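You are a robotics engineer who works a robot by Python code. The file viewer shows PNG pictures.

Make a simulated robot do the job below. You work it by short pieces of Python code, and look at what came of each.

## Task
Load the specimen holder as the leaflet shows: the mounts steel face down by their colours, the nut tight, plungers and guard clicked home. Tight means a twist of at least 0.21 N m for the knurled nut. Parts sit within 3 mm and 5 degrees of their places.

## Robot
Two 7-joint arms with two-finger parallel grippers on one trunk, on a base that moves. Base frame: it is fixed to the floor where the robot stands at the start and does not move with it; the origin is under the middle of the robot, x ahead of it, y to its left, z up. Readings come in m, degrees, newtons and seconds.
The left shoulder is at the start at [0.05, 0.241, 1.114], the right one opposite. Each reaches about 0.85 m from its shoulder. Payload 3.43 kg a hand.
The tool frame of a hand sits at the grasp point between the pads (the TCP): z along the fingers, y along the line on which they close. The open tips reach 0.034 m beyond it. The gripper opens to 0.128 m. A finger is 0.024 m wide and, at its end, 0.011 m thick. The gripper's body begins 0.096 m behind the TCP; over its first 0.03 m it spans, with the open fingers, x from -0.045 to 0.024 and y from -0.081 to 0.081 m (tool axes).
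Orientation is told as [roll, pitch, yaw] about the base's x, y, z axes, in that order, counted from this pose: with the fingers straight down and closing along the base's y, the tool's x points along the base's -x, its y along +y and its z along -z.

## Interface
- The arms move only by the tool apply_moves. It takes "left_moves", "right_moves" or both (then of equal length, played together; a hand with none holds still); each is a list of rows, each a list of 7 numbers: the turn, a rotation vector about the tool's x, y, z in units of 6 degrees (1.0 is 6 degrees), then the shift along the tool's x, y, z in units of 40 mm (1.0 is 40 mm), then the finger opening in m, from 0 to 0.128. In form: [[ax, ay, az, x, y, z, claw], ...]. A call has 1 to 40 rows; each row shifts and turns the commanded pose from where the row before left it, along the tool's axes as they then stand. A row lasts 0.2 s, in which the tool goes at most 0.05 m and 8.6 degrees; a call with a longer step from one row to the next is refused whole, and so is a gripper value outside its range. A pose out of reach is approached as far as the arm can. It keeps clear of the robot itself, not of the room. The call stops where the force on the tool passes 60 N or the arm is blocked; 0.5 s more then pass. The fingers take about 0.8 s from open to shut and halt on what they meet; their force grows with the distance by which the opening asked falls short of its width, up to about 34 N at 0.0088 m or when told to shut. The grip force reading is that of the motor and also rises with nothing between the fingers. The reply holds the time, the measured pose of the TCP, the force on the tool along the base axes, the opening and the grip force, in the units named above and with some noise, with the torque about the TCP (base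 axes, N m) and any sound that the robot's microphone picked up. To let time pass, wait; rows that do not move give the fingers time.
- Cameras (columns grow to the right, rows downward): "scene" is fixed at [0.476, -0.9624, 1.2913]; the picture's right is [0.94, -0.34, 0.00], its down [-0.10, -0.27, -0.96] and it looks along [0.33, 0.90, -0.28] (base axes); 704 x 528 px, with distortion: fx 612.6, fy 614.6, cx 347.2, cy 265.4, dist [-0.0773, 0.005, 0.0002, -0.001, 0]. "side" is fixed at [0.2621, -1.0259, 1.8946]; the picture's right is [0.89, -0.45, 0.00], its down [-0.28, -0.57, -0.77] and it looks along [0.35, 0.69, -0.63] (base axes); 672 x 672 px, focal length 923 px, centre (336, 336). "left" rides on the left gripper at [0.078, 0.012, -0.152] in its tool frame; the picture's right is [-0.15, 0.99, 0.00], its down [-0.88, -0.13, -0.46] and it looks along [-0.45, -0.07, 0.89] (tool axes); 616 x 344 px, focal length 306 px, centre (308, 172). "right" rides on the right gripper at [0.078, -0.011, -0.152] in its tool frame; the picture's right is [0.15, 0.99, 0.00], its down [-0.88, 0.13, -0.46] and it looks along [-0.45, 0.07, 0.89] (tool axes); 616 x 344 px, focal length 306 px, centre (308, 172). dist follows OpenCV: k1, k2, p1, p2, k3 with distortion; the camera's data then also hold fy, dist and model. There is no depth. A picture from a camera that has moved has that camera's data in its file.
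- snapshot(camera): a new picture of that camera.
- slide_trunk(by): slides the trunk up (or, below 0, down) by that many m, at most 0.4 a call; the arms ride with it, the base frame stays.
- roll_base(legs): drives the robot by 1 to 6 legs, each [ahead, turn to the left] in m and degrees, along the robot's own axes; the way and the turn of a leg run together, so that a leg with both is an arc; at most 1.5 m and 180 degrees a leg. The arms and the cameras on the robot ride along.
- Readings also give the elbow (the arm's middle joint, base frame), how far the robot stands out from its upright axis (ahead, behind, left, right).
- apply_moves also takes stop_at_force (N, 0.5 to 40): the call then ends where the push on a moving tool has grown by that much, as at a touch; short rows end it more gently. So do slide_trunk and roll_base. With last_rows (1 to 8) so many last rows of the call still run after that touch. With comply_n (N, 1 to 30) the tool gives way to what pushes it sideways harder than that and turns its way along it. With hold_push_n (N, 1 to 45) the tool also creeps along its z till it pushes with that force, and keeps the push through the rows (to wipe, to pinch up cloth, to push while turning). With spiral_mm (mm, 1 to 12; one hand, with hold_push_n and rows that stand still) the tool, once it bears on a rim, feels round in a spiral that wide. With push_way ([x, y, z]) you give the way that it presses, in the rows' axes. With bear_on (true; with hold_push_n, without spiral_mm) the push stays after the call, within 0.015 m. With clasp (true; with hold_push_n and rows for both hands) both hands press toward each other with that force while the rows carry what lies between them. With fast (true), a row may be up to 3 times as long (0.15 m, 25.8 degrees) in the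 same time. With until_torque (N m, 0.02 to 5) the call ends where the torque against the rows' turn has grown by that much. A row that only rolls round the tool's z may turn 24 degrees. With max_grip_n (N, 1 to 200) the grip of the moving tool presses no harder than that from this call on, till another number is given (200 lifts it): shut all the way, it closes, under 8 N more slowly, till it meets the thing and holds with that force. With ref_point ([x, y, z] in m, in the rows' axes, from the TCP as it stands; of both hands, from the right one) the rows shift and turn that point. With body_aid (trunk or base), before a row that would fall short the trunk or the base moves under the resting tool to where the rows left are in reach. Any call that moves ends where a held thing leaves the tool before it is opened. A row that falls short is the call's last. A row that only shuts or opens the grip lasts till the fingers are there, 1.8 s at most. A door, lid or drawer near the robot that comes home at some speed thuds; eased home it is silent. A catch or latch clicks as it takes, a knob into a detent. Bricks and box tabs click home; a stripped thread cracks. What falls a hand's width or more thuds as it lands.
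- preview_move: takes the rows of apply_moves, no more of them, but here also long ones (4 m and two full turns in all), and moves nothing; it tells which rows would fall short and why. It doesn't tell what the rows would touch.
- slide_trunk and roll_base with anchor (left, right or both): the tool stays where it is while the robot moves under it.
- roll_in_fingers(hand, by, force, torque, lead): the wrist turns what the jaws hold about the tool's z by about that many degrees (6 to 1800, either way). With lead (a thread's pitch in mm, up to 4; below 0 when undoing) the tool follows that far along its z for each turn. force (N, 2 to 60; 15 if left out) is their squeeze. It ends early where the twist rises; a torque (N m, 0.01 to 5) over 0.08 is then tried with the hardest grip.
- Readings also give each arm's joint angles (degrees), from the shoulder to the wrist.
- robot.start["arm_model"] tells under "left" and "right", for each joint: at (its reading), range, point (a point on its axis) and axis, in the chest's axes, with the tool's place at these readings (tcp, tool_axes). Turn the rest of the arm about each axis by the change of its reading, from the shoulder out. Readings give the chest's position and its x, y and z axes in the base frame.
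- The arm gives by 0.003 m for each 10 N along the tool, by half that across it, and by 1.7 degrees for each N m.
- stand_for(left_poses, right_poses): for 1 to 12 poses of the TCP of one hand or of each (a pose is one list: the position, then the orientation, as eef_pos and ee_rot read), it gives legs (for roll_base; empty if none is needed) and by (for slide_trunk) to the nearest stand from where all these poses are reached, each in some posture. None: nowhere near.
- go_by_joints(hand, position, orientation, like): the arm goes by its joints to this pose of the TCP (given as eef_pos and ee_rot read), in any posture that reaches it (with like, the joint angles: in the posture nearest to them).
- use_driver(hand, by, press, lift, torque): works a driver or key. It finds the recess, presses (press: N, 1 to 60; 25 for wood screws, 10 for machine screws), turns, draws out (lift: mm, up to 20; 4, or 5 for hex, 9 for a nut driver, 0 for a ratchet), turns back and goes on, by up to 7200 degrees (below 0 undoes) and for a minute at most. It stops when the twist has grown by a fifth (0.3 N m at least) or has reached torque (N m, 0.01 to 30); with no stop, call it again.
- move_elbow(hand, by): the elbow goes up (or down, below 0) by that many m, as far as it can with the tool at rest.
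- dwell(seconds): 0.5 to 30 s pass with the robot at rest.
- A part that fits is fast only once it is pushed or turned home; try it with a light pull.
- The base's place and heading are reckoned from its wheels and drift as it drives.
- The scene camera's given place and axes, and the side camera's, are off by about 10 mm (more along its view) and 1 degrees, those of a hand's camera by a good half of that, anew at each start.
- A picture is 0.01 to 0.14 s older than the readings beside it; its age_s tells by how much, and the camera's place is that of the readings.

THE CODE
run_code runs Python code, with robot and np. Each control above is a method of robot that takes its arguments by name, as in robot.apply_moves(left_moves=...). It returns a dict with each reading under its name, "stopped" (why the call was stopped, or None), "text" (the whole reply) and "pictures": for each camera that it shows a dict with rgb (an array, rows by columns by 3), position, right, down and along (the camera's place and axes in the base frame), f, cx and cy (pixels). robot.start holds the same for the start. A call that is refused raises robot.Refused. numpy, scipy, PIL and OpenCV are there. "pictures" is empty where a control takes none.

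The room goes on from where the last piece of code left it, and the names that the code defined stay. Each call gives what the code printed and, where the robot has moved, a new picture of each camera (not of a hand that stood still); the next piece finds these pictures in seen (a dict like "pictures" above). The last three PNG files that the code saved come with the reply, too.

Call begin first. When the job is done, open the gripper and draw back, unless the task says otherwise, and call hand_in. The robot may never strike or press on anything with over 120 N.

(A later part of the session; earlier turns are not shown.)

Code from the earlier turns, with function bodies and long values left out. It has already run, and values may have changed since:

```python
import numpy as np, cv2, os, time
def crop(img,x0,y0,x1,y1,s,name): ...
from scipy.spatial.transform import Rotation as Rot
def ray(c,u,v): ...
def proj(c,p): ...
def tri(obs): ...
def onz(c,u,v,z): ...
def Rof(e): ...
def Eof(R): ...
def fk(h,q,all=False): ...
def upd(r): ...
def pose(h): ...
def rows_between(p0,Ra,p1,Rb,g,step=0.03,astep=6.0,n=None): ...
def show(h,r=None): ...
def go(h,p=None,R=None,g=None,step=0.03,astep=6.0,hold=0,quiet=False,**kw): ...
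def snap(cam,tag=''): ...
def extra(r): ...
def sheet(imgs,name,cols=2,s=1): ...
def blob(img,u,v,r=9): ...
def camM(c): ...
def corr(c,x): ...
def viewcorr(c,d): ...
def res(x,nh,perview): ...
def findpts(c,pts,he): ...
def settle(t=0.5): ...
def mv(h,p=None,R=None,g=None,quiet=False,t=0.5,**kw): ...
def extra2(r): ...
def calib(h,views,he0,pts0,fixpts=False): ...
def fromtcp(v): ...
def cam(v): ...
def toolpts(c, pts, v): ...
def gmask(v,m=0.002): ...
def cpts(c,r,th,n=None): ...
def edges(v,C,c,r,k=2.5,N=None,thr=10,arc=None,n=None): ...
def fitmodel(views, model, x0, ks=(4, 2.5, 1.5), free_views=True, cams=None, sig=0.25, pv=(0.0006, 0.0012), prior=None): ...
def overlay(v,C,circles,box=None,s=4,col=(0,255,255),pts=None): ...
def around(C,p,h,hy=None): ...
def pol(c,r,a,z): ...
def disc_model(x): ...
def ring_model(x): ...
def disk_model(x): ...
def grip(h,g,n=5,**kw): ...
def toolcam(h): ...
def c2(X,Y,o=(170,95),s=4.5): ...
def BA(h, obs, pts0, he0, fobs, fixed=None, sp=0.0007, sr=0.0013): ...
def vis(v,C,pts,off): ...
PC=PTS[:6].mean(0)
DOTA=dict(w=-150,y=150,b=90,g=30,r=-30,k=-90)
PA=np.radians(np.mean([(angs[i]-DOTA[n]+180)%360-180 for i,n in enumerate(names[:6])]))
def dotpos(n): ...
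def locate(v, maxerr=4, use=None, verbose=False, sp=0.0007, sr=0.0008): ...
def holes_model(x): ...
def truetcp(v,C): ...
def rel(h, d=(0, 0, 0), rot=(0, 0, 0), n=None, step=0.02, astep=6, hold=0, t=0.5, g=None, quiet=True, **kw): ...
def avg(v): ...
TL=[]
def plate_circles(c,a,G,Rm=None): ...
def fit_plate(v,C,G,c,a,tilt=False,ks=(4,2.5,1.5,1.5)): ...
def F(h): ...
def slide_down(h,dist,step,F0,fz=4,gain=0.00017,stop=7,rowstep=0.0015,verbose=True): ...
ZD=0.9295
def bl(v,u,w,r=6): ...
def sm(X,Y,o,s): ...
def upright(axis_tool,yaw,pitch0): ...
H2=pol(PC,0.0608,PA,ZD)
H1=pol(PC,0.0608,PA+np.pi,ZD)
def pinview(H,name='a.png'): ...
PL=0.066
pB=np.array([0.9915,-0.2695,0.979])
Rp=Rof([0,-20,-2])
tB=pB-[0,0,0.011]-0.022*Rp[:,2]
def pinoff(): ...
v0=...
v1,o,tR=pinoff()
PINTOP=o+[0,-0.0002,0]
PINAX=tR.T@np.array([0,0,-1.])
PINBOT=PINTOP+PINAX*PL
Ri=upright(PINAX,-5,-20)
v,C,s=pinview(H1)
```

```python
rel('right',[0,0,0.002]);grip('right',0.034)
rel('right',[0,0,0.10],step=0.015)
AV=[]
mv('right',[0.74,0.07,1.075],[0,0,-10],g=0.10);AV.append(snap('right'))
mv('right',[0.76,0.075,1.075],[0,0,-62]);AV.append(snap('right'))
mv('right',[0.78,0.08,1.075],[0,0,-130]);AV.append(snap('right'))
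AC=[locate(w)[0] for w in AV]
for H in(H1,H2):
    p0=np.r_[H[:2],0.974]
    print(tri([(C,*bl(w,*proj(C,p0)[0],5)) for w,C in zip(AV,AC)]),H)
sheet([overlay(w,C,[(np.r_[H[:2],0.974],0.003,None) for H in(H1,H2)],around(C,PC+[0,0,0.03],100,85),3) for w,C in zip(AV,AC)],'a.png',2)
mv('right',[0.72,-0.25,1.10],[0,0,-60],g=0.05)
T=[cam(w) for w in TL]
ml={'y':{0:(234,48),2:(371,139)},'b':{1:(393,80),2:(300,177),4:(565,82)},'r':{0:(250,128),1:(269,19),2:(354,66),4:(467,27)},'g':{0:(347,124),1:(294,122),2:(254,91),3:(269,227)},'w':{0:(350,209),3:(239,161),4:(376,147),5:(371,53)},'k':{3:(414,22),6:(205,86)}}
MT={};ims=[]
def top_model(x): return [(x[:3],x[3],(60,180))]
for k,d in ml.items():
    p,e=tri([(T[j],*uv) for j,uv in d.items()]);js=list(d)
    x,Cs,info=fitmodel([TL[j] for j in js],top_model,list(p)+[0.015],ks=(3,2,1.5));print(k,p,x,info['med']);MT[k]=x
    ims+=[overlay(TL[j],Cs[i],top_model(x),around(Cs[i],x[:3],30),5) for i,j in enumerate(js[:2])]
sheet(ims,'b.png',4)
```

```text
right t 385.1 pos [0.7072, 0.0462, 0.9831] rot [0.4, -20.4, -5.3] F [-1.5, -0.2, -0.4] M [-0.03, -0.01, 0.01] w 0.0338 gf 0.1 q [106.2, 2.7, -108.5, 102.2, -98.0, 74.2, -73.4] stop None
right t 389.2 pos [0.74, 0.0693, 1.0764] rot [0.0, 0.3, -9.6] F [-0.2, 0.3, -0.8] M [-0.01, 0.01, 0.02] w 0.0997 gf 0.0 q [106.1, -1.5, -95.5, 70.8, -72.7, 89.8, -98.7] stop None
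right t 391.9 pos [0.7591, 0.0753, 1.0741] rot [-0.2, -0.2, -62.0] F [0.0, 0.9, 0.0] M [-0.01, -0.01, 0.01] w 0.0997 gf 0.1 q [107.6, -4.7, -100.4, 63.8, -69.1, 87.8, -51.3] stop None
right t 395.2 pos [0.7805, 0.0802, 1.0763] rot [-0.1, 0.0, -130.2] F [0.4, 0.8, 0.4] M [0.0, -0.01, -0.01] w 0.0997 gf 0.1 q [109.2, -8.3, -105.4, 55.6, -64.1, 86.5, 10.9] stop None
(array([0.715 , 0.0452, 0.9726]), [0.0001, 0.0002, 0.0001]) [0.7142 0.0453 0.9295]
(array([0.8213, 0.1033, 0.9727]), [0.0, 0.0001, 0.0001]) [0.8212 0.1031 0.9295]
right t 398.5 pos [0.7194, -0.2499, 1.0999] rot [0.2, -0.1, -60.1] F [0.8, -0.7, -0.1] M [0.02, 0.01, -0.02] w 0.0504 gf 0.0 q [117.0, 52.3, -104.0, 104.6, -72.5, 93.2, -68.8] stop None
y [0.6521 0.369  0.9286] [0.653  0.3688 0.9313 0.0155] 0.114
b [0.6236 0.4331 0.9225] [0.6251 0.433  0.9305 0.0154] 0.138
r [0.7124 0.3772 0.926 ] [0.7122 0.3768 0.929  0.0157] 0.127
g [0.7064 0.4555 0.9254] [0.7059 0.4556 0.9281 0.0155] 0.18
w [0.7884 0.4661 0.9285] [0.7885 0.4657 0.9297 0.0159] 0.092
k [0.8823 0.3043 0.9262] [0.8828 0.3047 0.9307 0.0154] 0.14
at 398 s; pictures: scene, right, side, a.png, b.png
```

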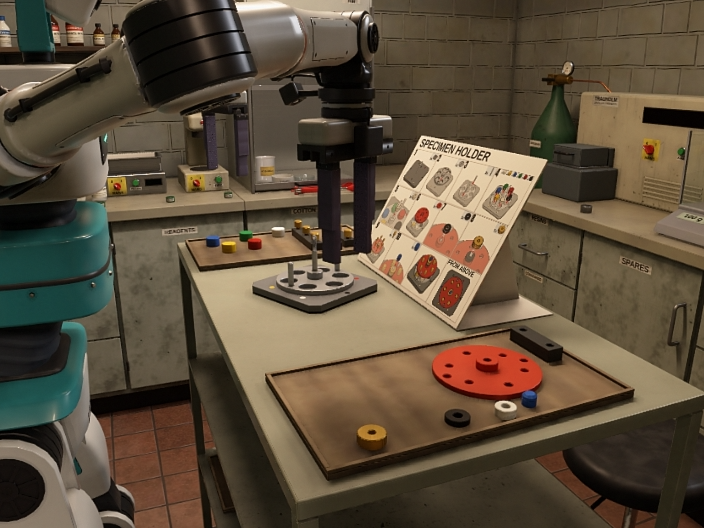

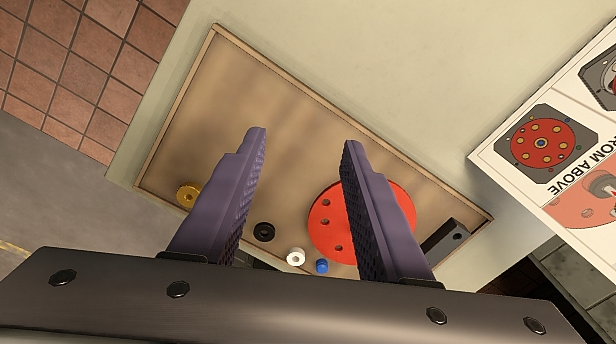

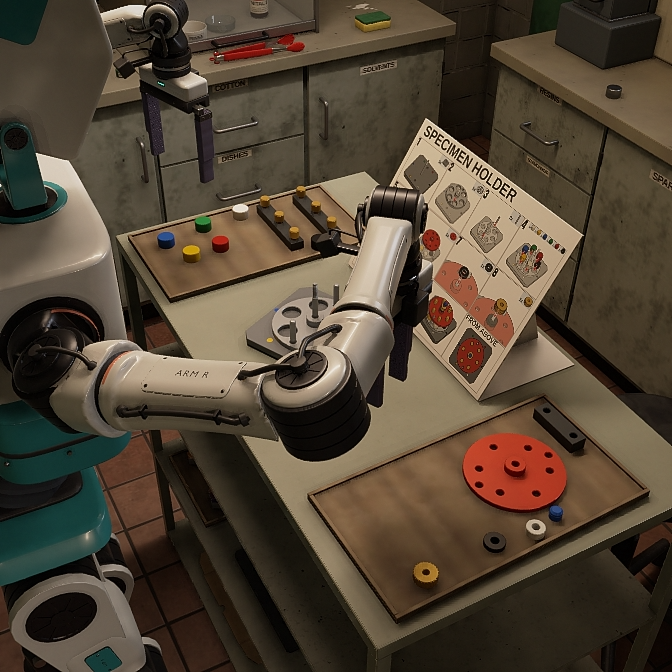

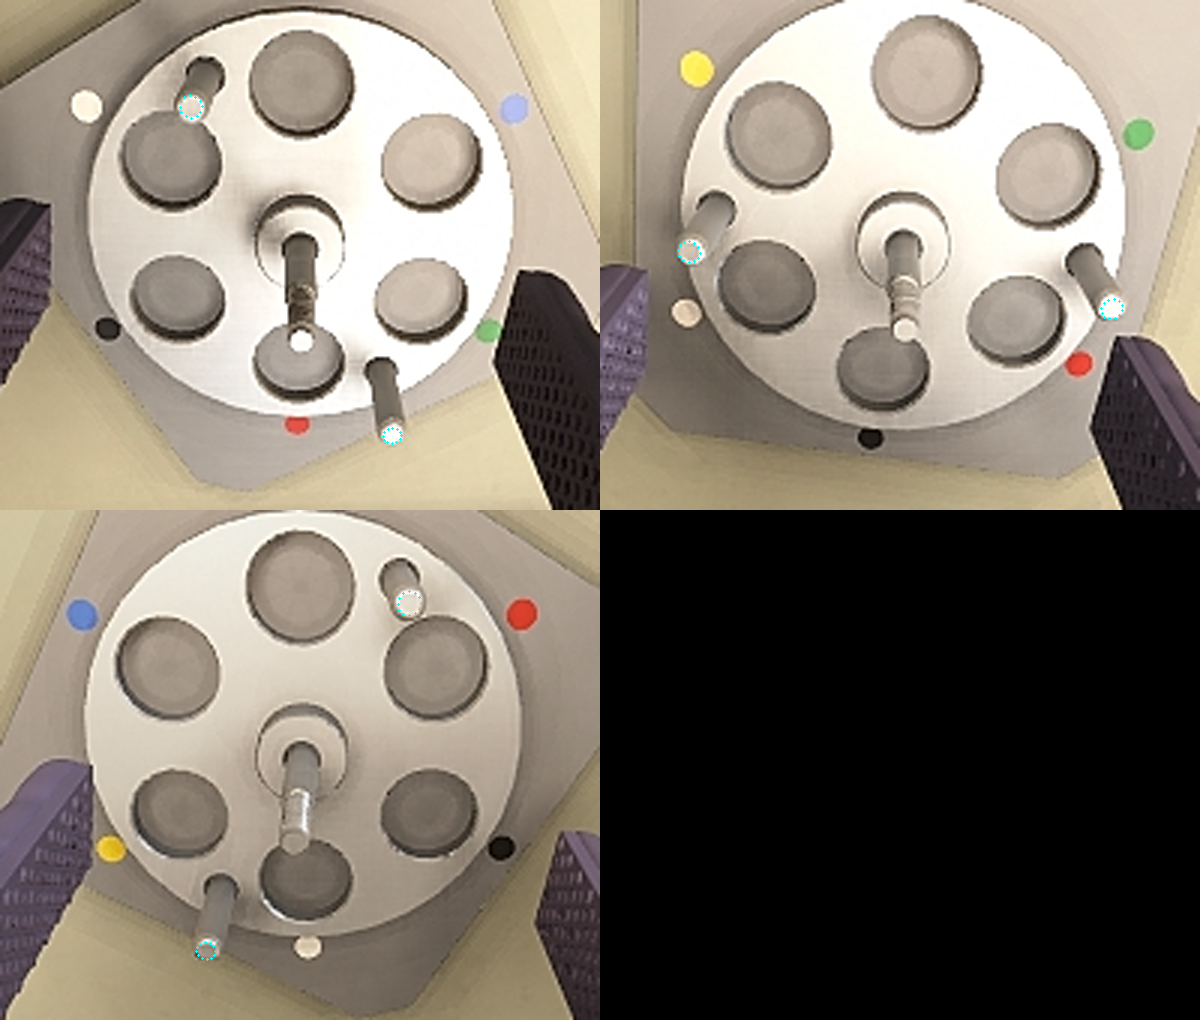

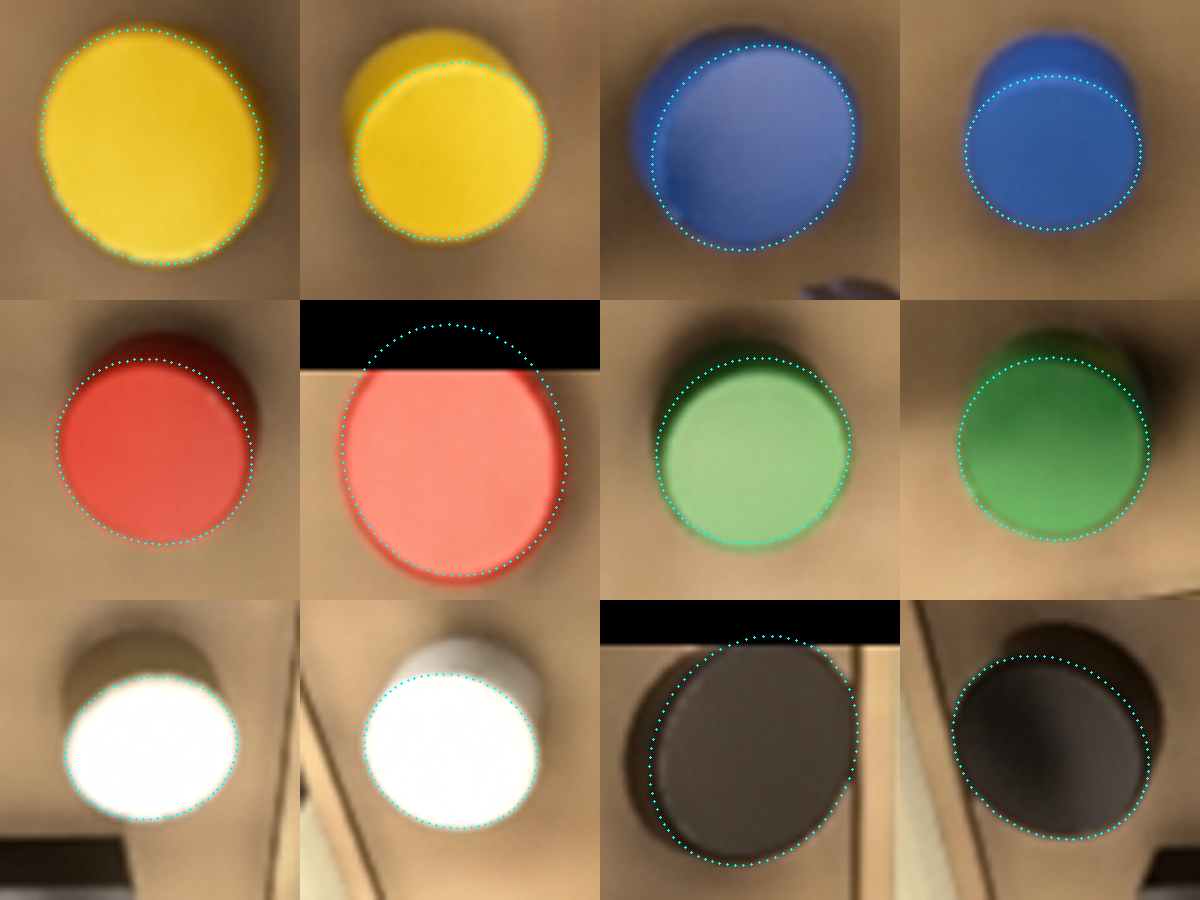

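```python
PIN1=np.array([0.715,0.0452,0.9726]);PIN2=np.array([0.8213,0.1033,0.9727])
MR=0.0156;MZ=0.930
def fit_top(v,C,p,r,arc=(60,180),ks=(3,2,1.5),freez=False):
    m=(lambda x:[(x[:3],r,arc)]) if freez else (lambda x:[((x[0],x[1],p[2]),r,arc)])
    x,_,info=fitmodel([v],m,list(p[:3] if freez else p[:2]),ks=ks,free_views=False,cams=[C])
    return (x if freez else np.r_[x,p[2]]),info
k='w';p=np.r_[MT[k][:2],MZ]
mv('left',[0.74,0.42,1.05],[0,0,60],g=0.046)
mv('left',p+[0,0,0.065],[0,0,20],step=0.015)
v=snap('left');C=cam(v);x,info=fit_top(v,C,p,MR);tp,tR=truetcp(v,C);print(x,info['med'],(x-tp)*1000)
cs=[(x,MR,None),(x-[0,0,0.0195],MR,None)]
sheet([overlay(v,C,cs,(180,30,440,230),4.5)],'a.png',1)
```

```text
left t 400.8 pos [0.7379, 0.4208, 1.0511] rot [0.0, 0.1, 59.7] F [-0.5, 0.0, 0.1] M [-0.02, 0.0, -0.04] w 0.0459 gf 0.2 q [107.4, 67.7, -101.5, 92.3, -83.1, 94.5, -96.3] stop None
left t 403.1 pos [0.7902, 0.4652, 0.9936] rot [0.0, 0.1, 20.5] F [0.0, 0.1, 0.4] M [-0.01, 0.02, 0.0] w 0.0459 gf 0.0 q [99.5, 61.0, -103.5, 73.7, -84.1, 86.5, -147.8] stop None
[0.7883 0.4667 0.93  ] 0.154 [ -1.8394   1.849  -63.613 ]
at 403 s; pictures: scene, left, side, a.png
```

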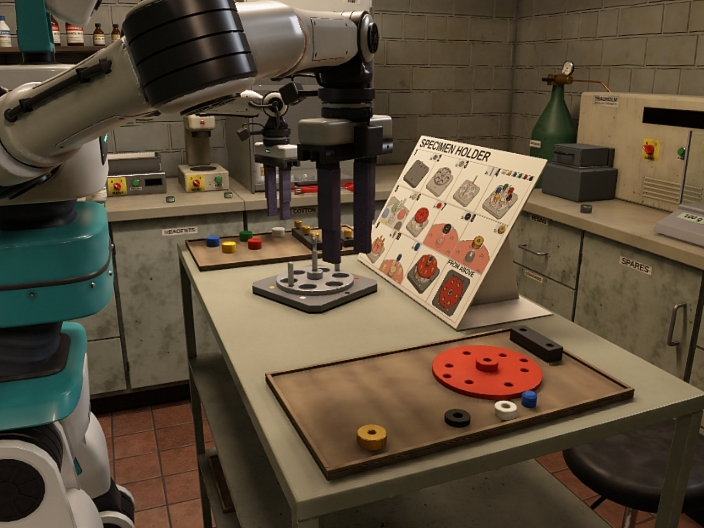

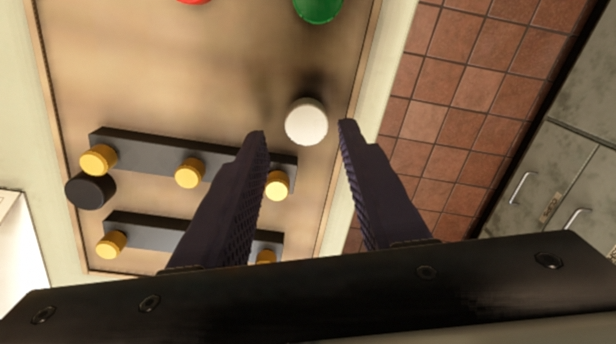

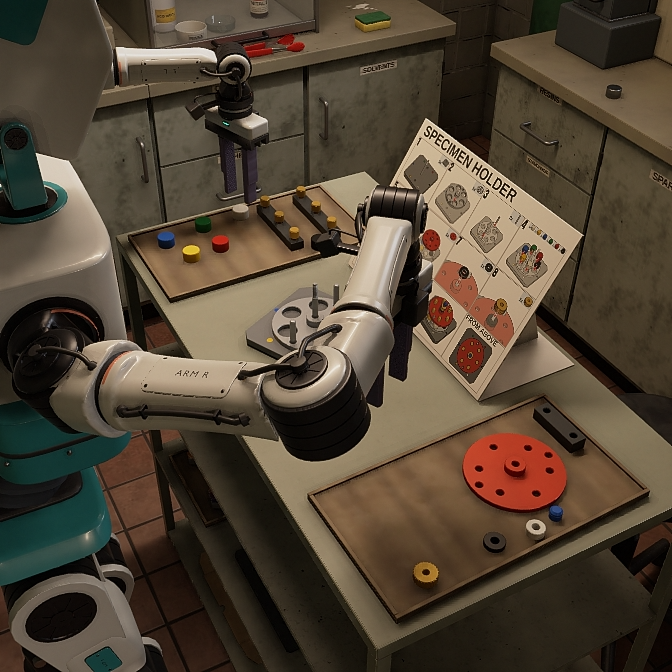

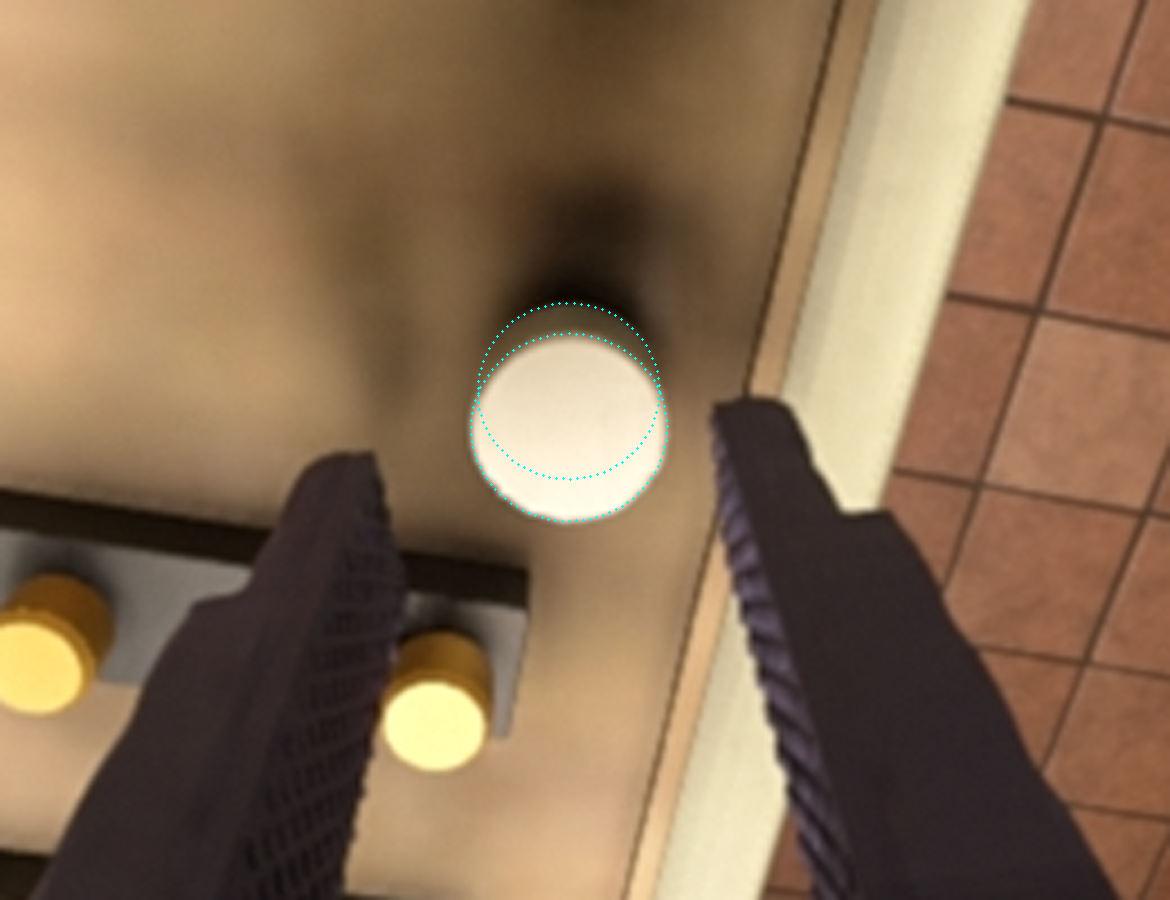

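```python
mv('left',x+[0,0,0.065],[0,0,90],step=0.015)
v=snap('left');C=cam(v);x,info=fit_top(v,C,x,MR);tp,tR=truetcp(v,C);print(x,info['med'],(x-tp)*1000)
e=x-tp
rel('left',[e[0],e[1],-0.015],step=0.005)
rel('left',[0,0,0.953-pose('left')[0][2]],step=0.005,stop_at_force=4,quiet=False)
r=rel('left',[0,0,-0.012],step=0.001,stop_at_force=3,quiet=False)
v=snap('left');C=cam(v);x2,info=fit_top(v,C,x,MR,arc=None,freez=True);tp,tR=truetcp(v,C);print(x2,info['med'],tp,(x2-tp)*1000)
cs=[(x,MR,None),(x-[0,0,0.0195],MR,None)]
sheet([overlay(v,C,cs,(220,70,390,230),6)],'a.png',1)
```

```text
left t 406.3 pos [0.7879, 0.4656, 0.9959] rot [-0.2, 0.0, 89.8] F [-1.0, -0.4, -0.2] M [-0.02, 0.0, 0.0] w 0.0459 gf 0.0 q [98.6, 61.8, -102.6, 74.5, -84.8, 86.0, -78.3] stop None
[0.7886 0.4664 0.93  ] 0.156 [  0.888    0.5297 -65.6393]
   >> stopped in row 5 (left hand): the force on the tool changed by as much as was asked; the commanded pose now lies on the row's line, as far along as the tool got
left t 410.0 pos [0.7878, 0.4667, 0.9659] rot [-0.3, 0.0, 89.8] F [-0.2, 0.0, 0.3] M [0.01, 0.03, 0.01] w 0.0459 gf 0.1 q [94.9, 61.4, -103.0, 73.9, -85.4, 82.1, -78.5] stop stopped in row 5 (left hand): the force on the tool changed by as much as was asked; the commanded pose now lies on the row's line, as far along as the tool got
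   >> stopped in row 3 (left hand): the force on the tool changed by as much as was asked; the commanded pose now lies on the row's line, as far along as the tool got
left t 411.7 pos [0.7879, 0.4666, 0.966] rot [-0.3, 0.0, 89.8] F [0.0, 0.8, 0.7] M [0.0, -0.02, -0.03] w 0.0459 gf 0.1 q [94.9, 61.3, -102.9, 73.9, -85.4, 82.1, -78.5] stop stopped in row 3 (left hand): the force on the tool changed by as much as was asked; the commanded pose now lies on the row's line, as far along as the tool got
[0.7875 0.4657 0.9329] 0.209 [0.7884 0.4668 0.9655] [ -0.8977  -1.0979 -32.554 ]
at 412 s; pictures: scene, left, side, a.png
```

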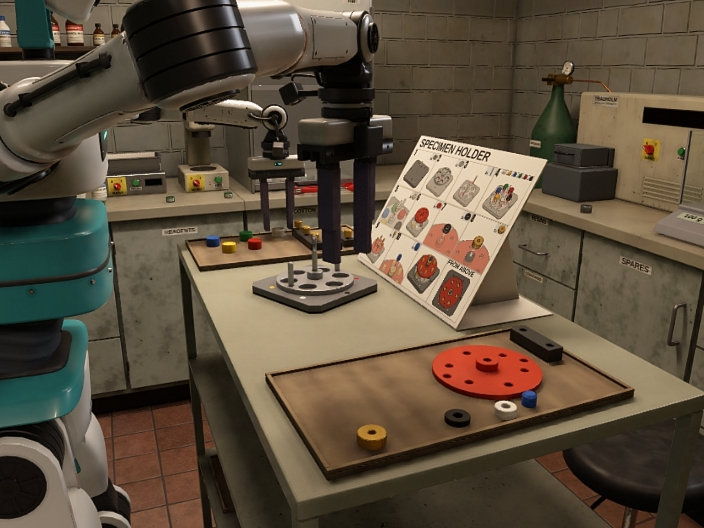

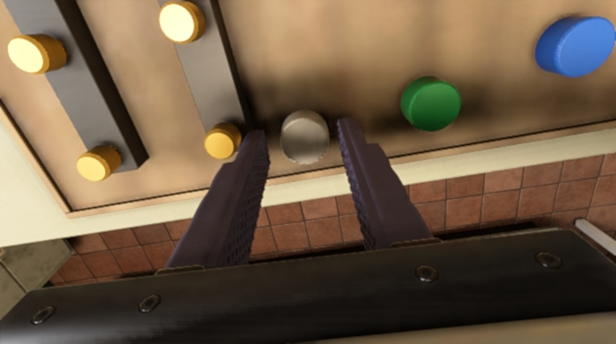

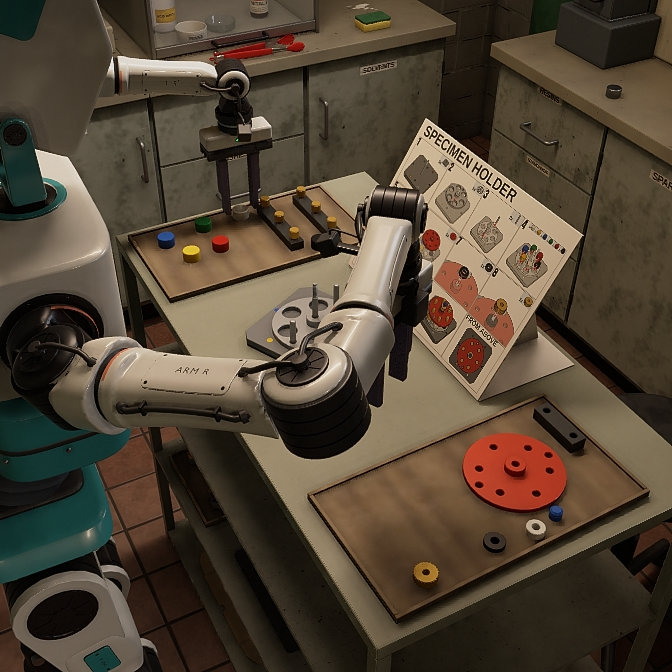

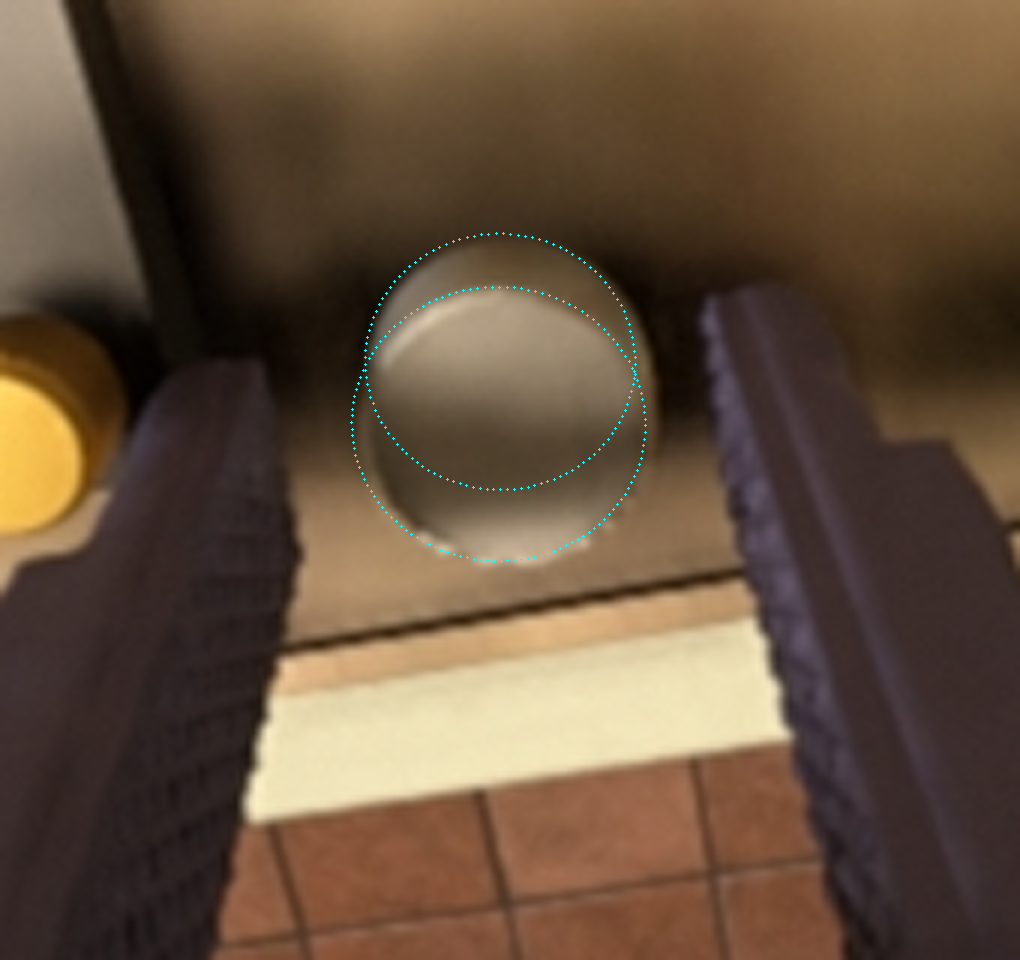

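```python
rel('left',[0,0,0.04],step=0.01,quiet=False)
def ortho(v,C,z,x0,x1,y0,y1,res=0.0003):
    xs=np.arange(x1,x0,-res);ys=np.arange(y1,y0,-res);X,Y=np.meshgrid(xs,ys,indexing='ij')
    uv=proj(C,np.stack([X.ravel(),Y.ravel(),np.full(X.size,z)],1)).astype(np.float32).reshape(X.shape+(2,))
    im=cv2.remap(v['rgb'],uv[...,0],uv[...,1],cv2.INTER_CUBIC)
    for gx in np.arange(np.ceil(x0*50),x1*50)/50:
        r=int((x1-gx)/res);im[r:r+1,::4]=(0,255,255);cv2.putText(im,'%.2f'%gx,(0,r),0,0.4,(255,255,0))
    for gy in np.arange(np.ceil(y0*50),y1*50)/50:
        c=int((y1-gy)/res);im[::4,c:c+1]=(0,255,255);cv2.putText(im,'%.2f'%gy,(c,10),0,0.4,(255,255,0))
    return im
sheet([ortho(TL[j],T[j],0.930,0.76,0.95,0.27,0.52,0.0004) for j in(3,4,5,6)],'a.png',2)
# rim height from two views of the far-left rim
for z in(0.912,0.916,0.920): print(z,onz(T[0],391,120,z),onz(T[3],826-616,480-344,z),onz(T[2],205,100,z))
```

```text
left t 413.5 pos [0.7881, 0.4655, 1.0044] rot [-0.2, 0.0, 89.8] F [-0.1, 0.7, 0.0] M [0.0, -0.01, -0.04] w 0.0459 gf 0.0 q [98.7, 61.7, -101.1, 74.4, -85.2, 87.5, -78.3] stop None
0.912 [0.7071 0.4959 0.912 ] [0.8115 0.4913 0.912 ] [0.7021 0.5001 0.912 ]
0.916 [0.7059 0.4947 0.916 ] [0.8128 0.4898 0.916 ] [0.7029 0.4987 0.916 ]
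0.92 [0.7046 0.4934 0.92  ] [0.8141 0.4883 0.92  ] [0.7037 0.4972 0.92  ]
at 414 s; pictures: scene, left, side, a.png
```

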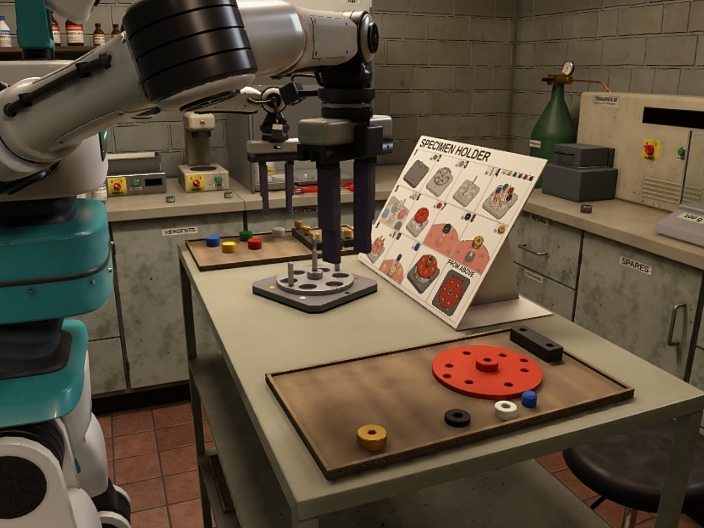

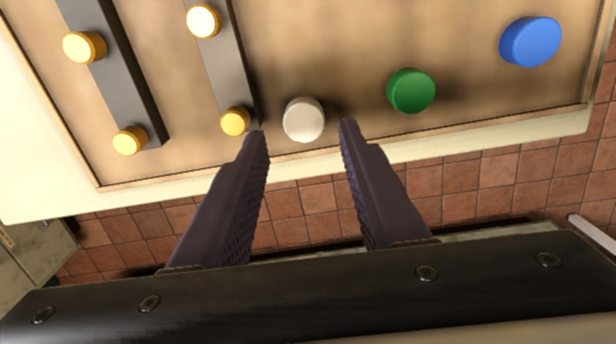

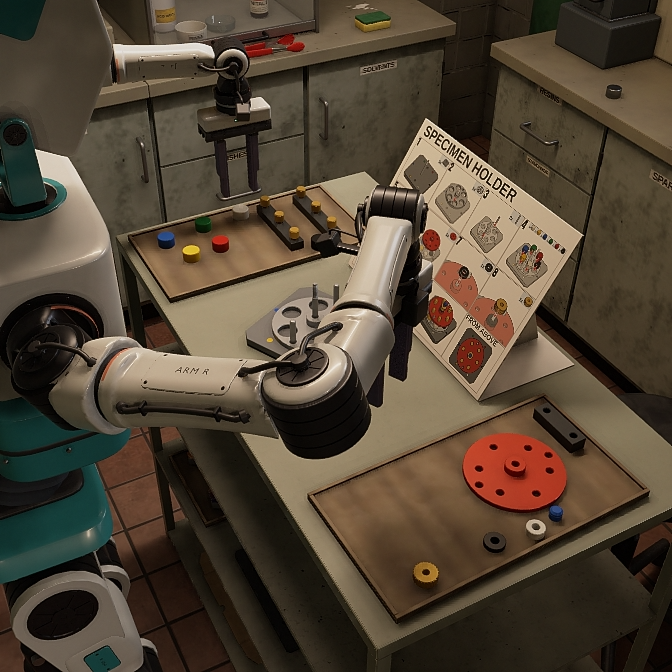

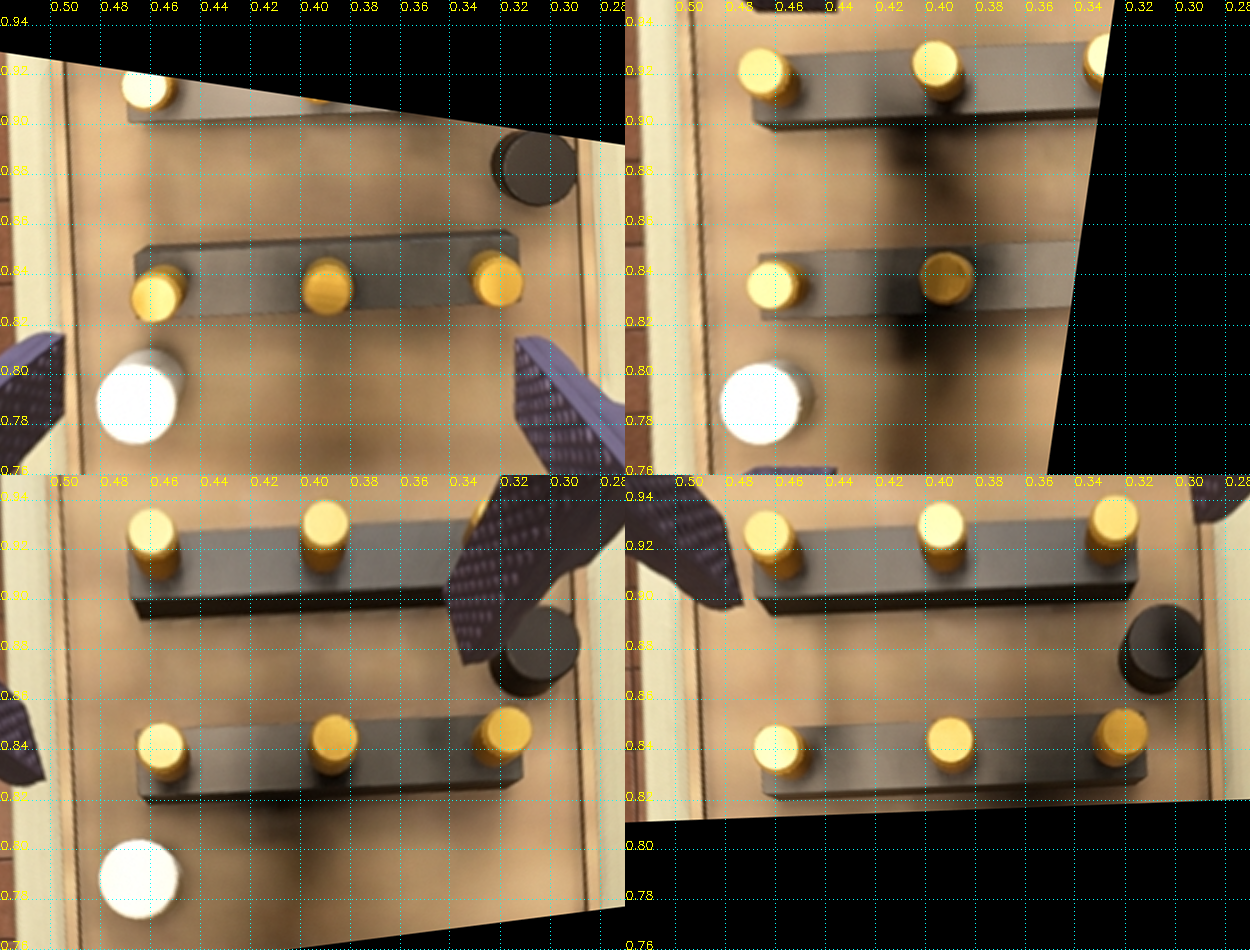

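```python
TIP=0.036
HELD={}
def look_top(h,p,r,arc=(60,180),**kw):
    v=snap(h);C=cam(v);x,info=fit_top(v,C,p,r,arc=arc,**kw);tp,tR=truetcp(v,C);return v,C,x,tp,tR,info
def pick_round(h,p,r,yaw,depth,open_w,hover=0.062,height=0.02,gripn=None,lift=0.03,name='a.png',arc=(60,180),R=None):
    # p: top centre; depth: how far the tips go below the top
    p=np.array(p,float);R=Rof([0,0,yaw]) if R is None else R;ims=[]
    mv(h,p+[0,0,hover],R,g=open_w,step=0.02,quiet=True)
    v,C,x,tp,tR,info=look_top(h,p,r,arc);e=x-tp;print('hover',x,info['med'],np.round(e*1000,1));ims.append(overlay(v,C,[(x,r,None)],around(C,x,45),4))
    assert np.linalg.norm(x-p)<0.004 and info['n']>8
    dR=np.degrees(Rot.from_matrix(R@tR.T).as_rotvec())
    rel(h,[e[0],e[1],e[2]+TIP+0.008],rot=dR,step=0.008)
    v,C,x,tp,tR,info=look_top(h,x,r,arc);e=x-tp;print('near',x,info['med'],np.round(e*1000,1))
    rr=rel(h,[e[0],e[1],e[2]+TIP-depth],step=0.003,stop_at_force=4)
    if rr['stopped']: show(h);return None
    v,C,x,tp,tR,info=look_top(h,x,r,arc);e=x-tp;print('down',x,info['med'],np.round(e*1000,1));ims.append(overlay(v,C,[(x,r,None)],around(C,x,45),4))
    grip(h,0.0,n=6,**({'max_grip_n':gripn} if gripn else {}))
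    v,C,x,tp,tR,info=look_top(h,x,r,arc);o=tR.T@(x-tp);print('gripped',x,info['med'],np.round(o*1000,1))
    ax=tR.T@np.array([0,0,-1.])
    rel(h,[0,0,lift],step=0.006,quiet=False)
    v=snap(h);C=cam(v);tp,tR=truetcp(v,C);x,info=fit_top(v,C,tp+tR@o,r,arc=arc);o2=tR.T@(x-tp);print('lifted',info['med'],np.round(o2*1000,1))
    ims.append(overlay(v,C,[(x,r,None),(x-[0,0,height],r,None)],around(C,x,45),4));sheet(ims,name,3)
    HELD[h]=dict(o=o2,ax=ax,r=r,height=height);return HELD[h]
pick_round('left',[0.7884,0.4664,MZ],MR,30,0.009,0.041)
```

```text
hover [0.789  0.4663 0.93  ] 0.164 [ -0.1  -0.7 -62.4]
near [0.7874 0.466  0.93  ] 0.136 [ -1.2  -1.3 -43.1]
down [0.7881 0.4653 0.93  ] 0.178 [  0.6   1.1 -28.4]
left t 422.4 pos [0.7874, 0.4647, 0.9587] rot [0.1, 0.0, 30.0] F [0.4, 0.1, -0.5] M [-0.01, -0.05, 0.04] w 0.0304 gf 34.2 q [93.6, 61.4, -101.0, 74.0, -86.1, 83.2, -138.0] stop None
gripped [0.7884 0.4647 0.93  ] 0.089 [-1.  -0.1 28.4]
left t 424.5 pos [0.7875, 0.4671, 0.9873] rot [0.1, 0.0, 30.0] F [-0.4, 0.9, -0.6] M [-0.02, -0.01, -0.02] w 0.0304 gf 33.9 q [96.5, 61.7, -99.6, 74.3, -85.9, 87.3, -138.0] stop None
lifted 0.107 [-1.  -0.1 28.4]
at 424 s; pictures: scene, left, side, a.png
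```

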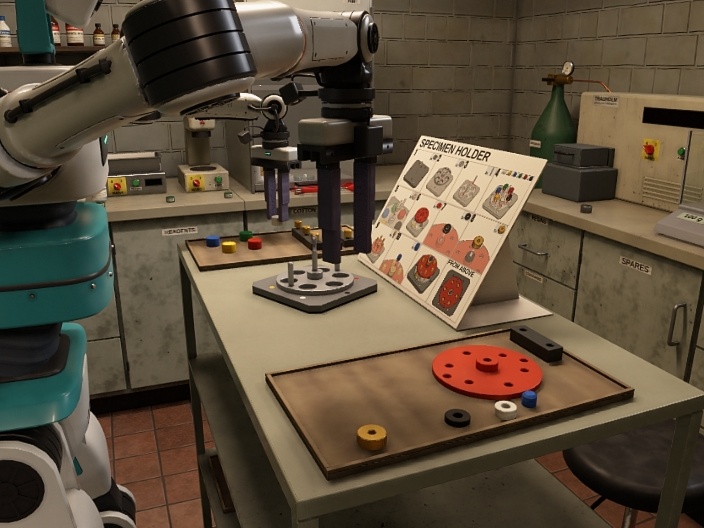

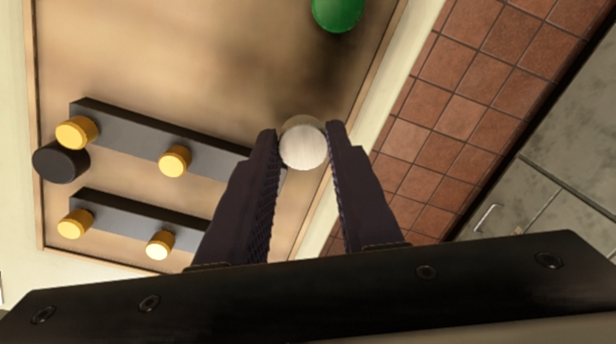

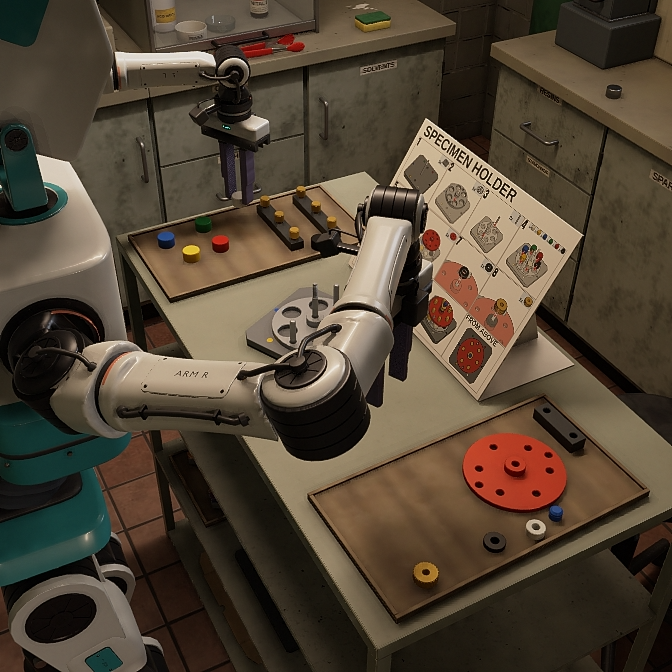

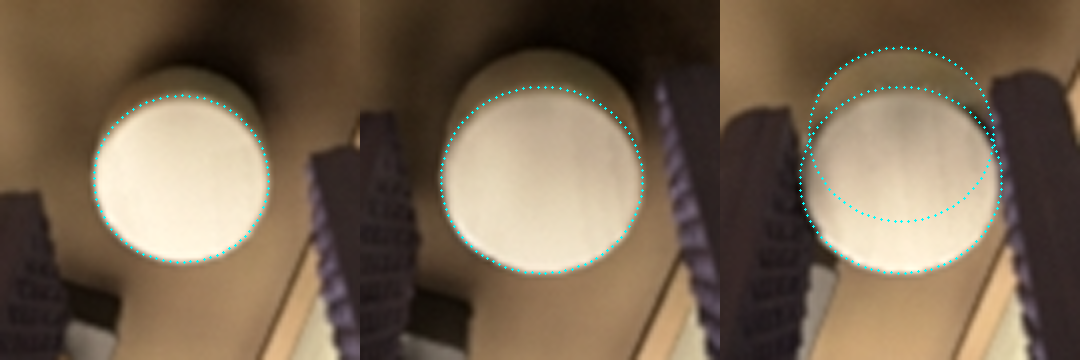

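```python
mv('right',[0.66,-0.36,1.06],[0,0,-60],quiet=True)
mv('left',[0.72,0.36,1.10],[0,0,30],quiet=True)
mv('left',[0.70,0.20,1.17],[-55,0,0])
s=snap('scene');Cs=cam(s);tp,tR=pose('left')
sheet([overlay(s,Cs,[],around(Cs,tp+tR@[0,0,0.04],30),14)],'a.png',1)
mv('left',[0.72,0.22,1.10],[0,0,60])
```

```text
left t 431.6 pos [0.6975, 0.1988, 1.1712] rot [-55.2, 0.1, 0.0] F [0.6, 0.4, -0.8] M [0.03, -0.03, 0.02] w 0.0304 gf 33.9 q [94.4, 72.1, -81.1, 104.1, -38.5, 72.1, -150.0] stop None
left t 435.2 pos [0.7202, 0.2189, 1.0987] rot [-0.1, -0.2, 59.8] F [0.9, -0.1, -0.2] M [-0.02, -0.01, -0.03] w 0.0304 gf 33.9 q [112.4, 46.7, -98.5, 103.9, -73.5, 94.1, -63.8] stop None
at 435 s; pictures: scene, right, left, side, a.png
```

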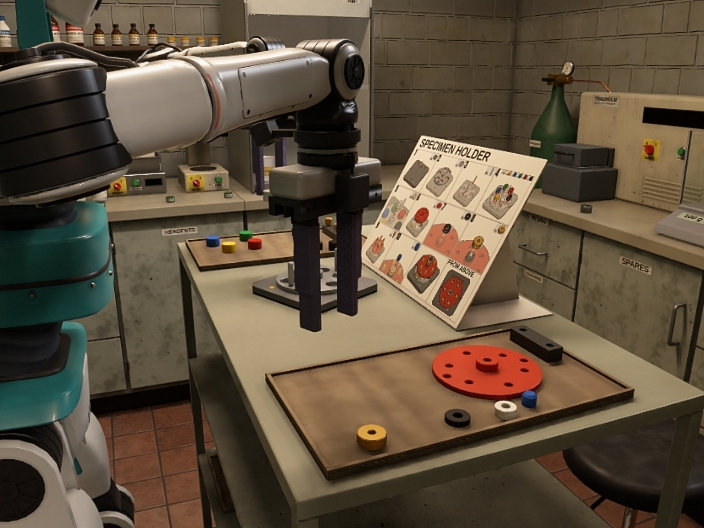

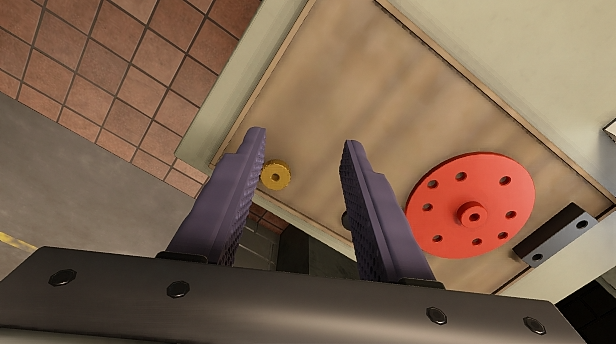

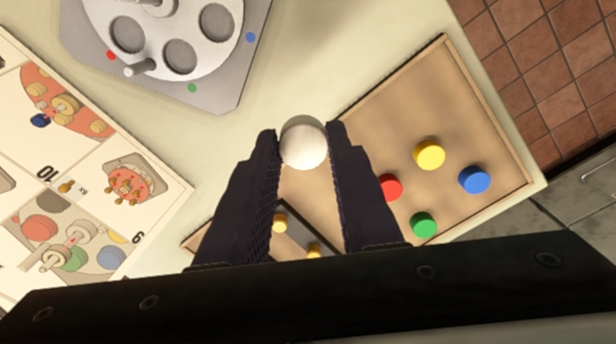

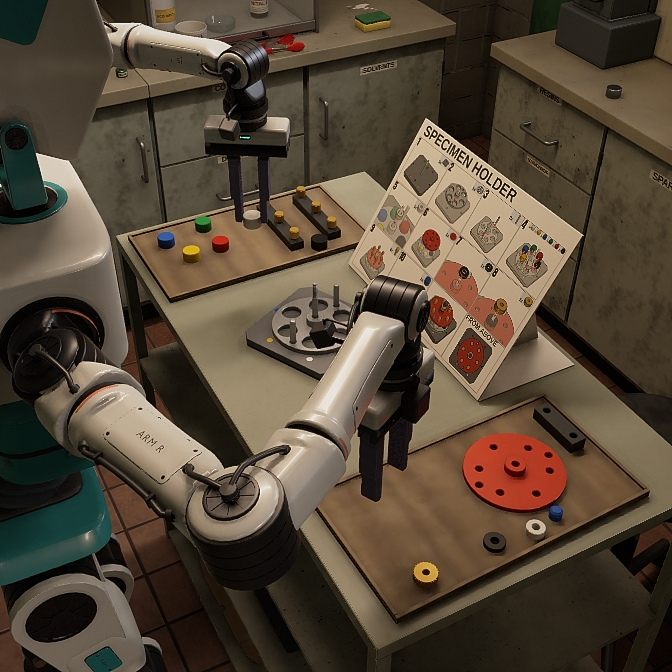

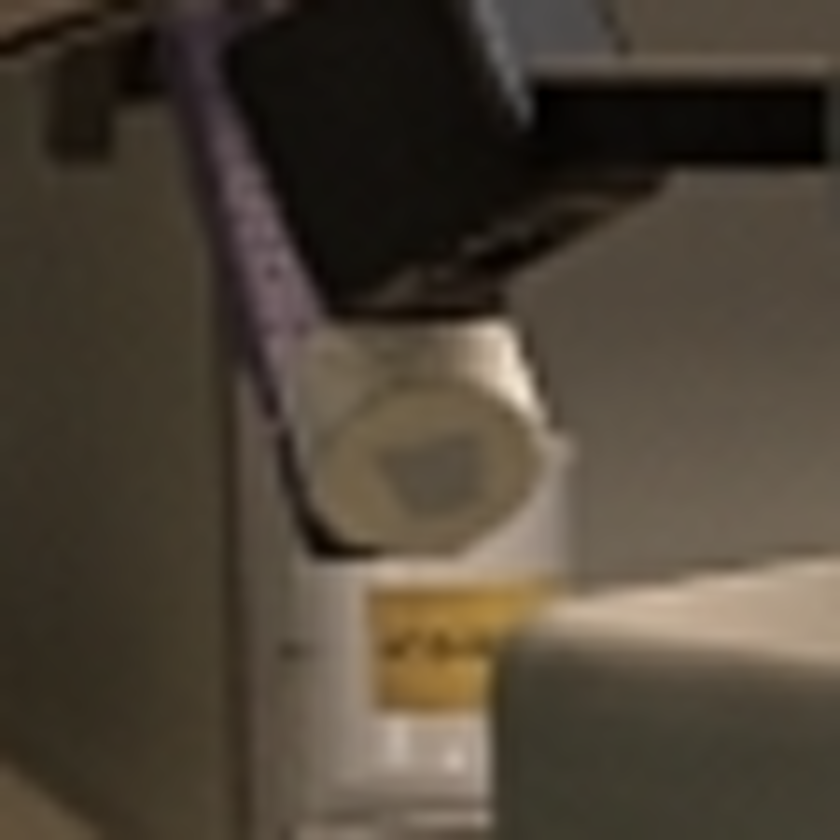

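```python
DC=np.array([0.7678,0.0745,ZD])
def pocket(n): return pol(DC,0.0498,PA+np.radians(DOTA[n]),ZD)
def upR(ax,yaw,pitch=0): return upright(ax,yaw,pitch)
def held_err(h,target,refit=True,verbose=False,use=None):
    Hd=HELD[h];v=snap(h);C,n=locate(v,verbose=verbose,use=use);tp,tR=truetcp(v,C)
    top=tp+tR@Hd['o']
    if refit:
        x,info=fit_top(v,C,top,Hd['r'],ks=(2,1.5));sh=tR.T@(x-top)
    else: sh=np.zeros(3)
    bot=top+tR@Hd['ax']*Hd['height'];e=target-bot
    print('dots',n,'target-bottom mm',np.round(e*1000,2),'refit shift',np.round(sh*1000,2),'axis',np.round(tR@Hd['ax'],4))
    return v,C,e,top,bot,tR
def hover_mount(k,yaw):
    Hd=HELD['left'];R=upR(Hd['ax'],yaw);tg=pocket(k);ob=Hd['o']+Hd['ax']*Hd['height']
    p=tg-R@ob
    cur=pose('left')[0]
    if cur[2]<1.075: mv('left',[cur[0],cur[1],1.085],None,quiet=True)
    mv('left',[p[0],p[1],1.085],R,quiet=True,astep=7)
    mv('left',p+[0,0,0.02],R,step=0.015,quiet=True)
    for dz in(0.008,0.004):
        v,C,e,top,bot,tR=held_err('left',tg)
        dR=np.degrees(Rot.from_matrix(R@tR.T).as_rotvec());de=np.cross(np.radians(dR),tR@ob)
        rel('left',e+[0,0,dz]-de,rot=dR,step=0.004,stop_at_force=4)
    v,C,e,top,bot,tR=held_err('left',tg,verbose=True);show('left')
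    cs=[(top,MR,None),(bot,MR,None)]+[(pocket(n),0.0166,None) for n in DOTA]
    s=snap('scene');Cs=cam(s)
    sheet([overlay(v,C,cs,(200,20,410,230),4,pts=[dotpos(n) for n in DOTA]),overlay(s,Cs,cs[:2]+[(tg,0.0166,None)],around(Cs,bot,20,30),14)],'a.png',2)
    return e
mv('right',[0.86,-0.38,1.06],[0,0,-60],quiet=True)
e=hover_mount('w',148.4)
```

```text
dots 4 target-bottom mm [  1.12  -0.96 -20.5 ] refit shift [0.62 0.82 0.01] axis [-0.0009 -0.0047 -1.    ]
dots 4 target-bottom mm [-0.39  0.49 -8.72] refit shift [ 0.52  0.26 -0.  ] axis [ 0.0025  0.0037 -1.    ]
y [ 0.62 -0.95] 0.94
g [ 1.7  -0.05] 0.78
r [2.55 1.58] 0.98
k [0.63 1.87] 1.02
dots ['y', 'g', 'r', 'k'] shift mm [ 0.8995 -0.504   2.4436] res 0.5950103675915415
dots 4 target-bottom mm [-0.34  0.34 -4.17] refit shift [ 0.5   0.31 -0.  ] axis [ 0.0027  0.0038 -1.    ]
left t 446.1 pos [0.7416, 0.0313, 0.9793] rot [-0.2, 0.1, 148.4] F [0.1, -0.2, 0.4] M [-0.03, 0.01, -0.01] w 0.0304 gf 34.0 q [106.3, 12.4, -112.5, 88.3, -72.9, 72.5, 38.2] stop None
at 446 s; pictures: scene, right, left, side, a.png
```

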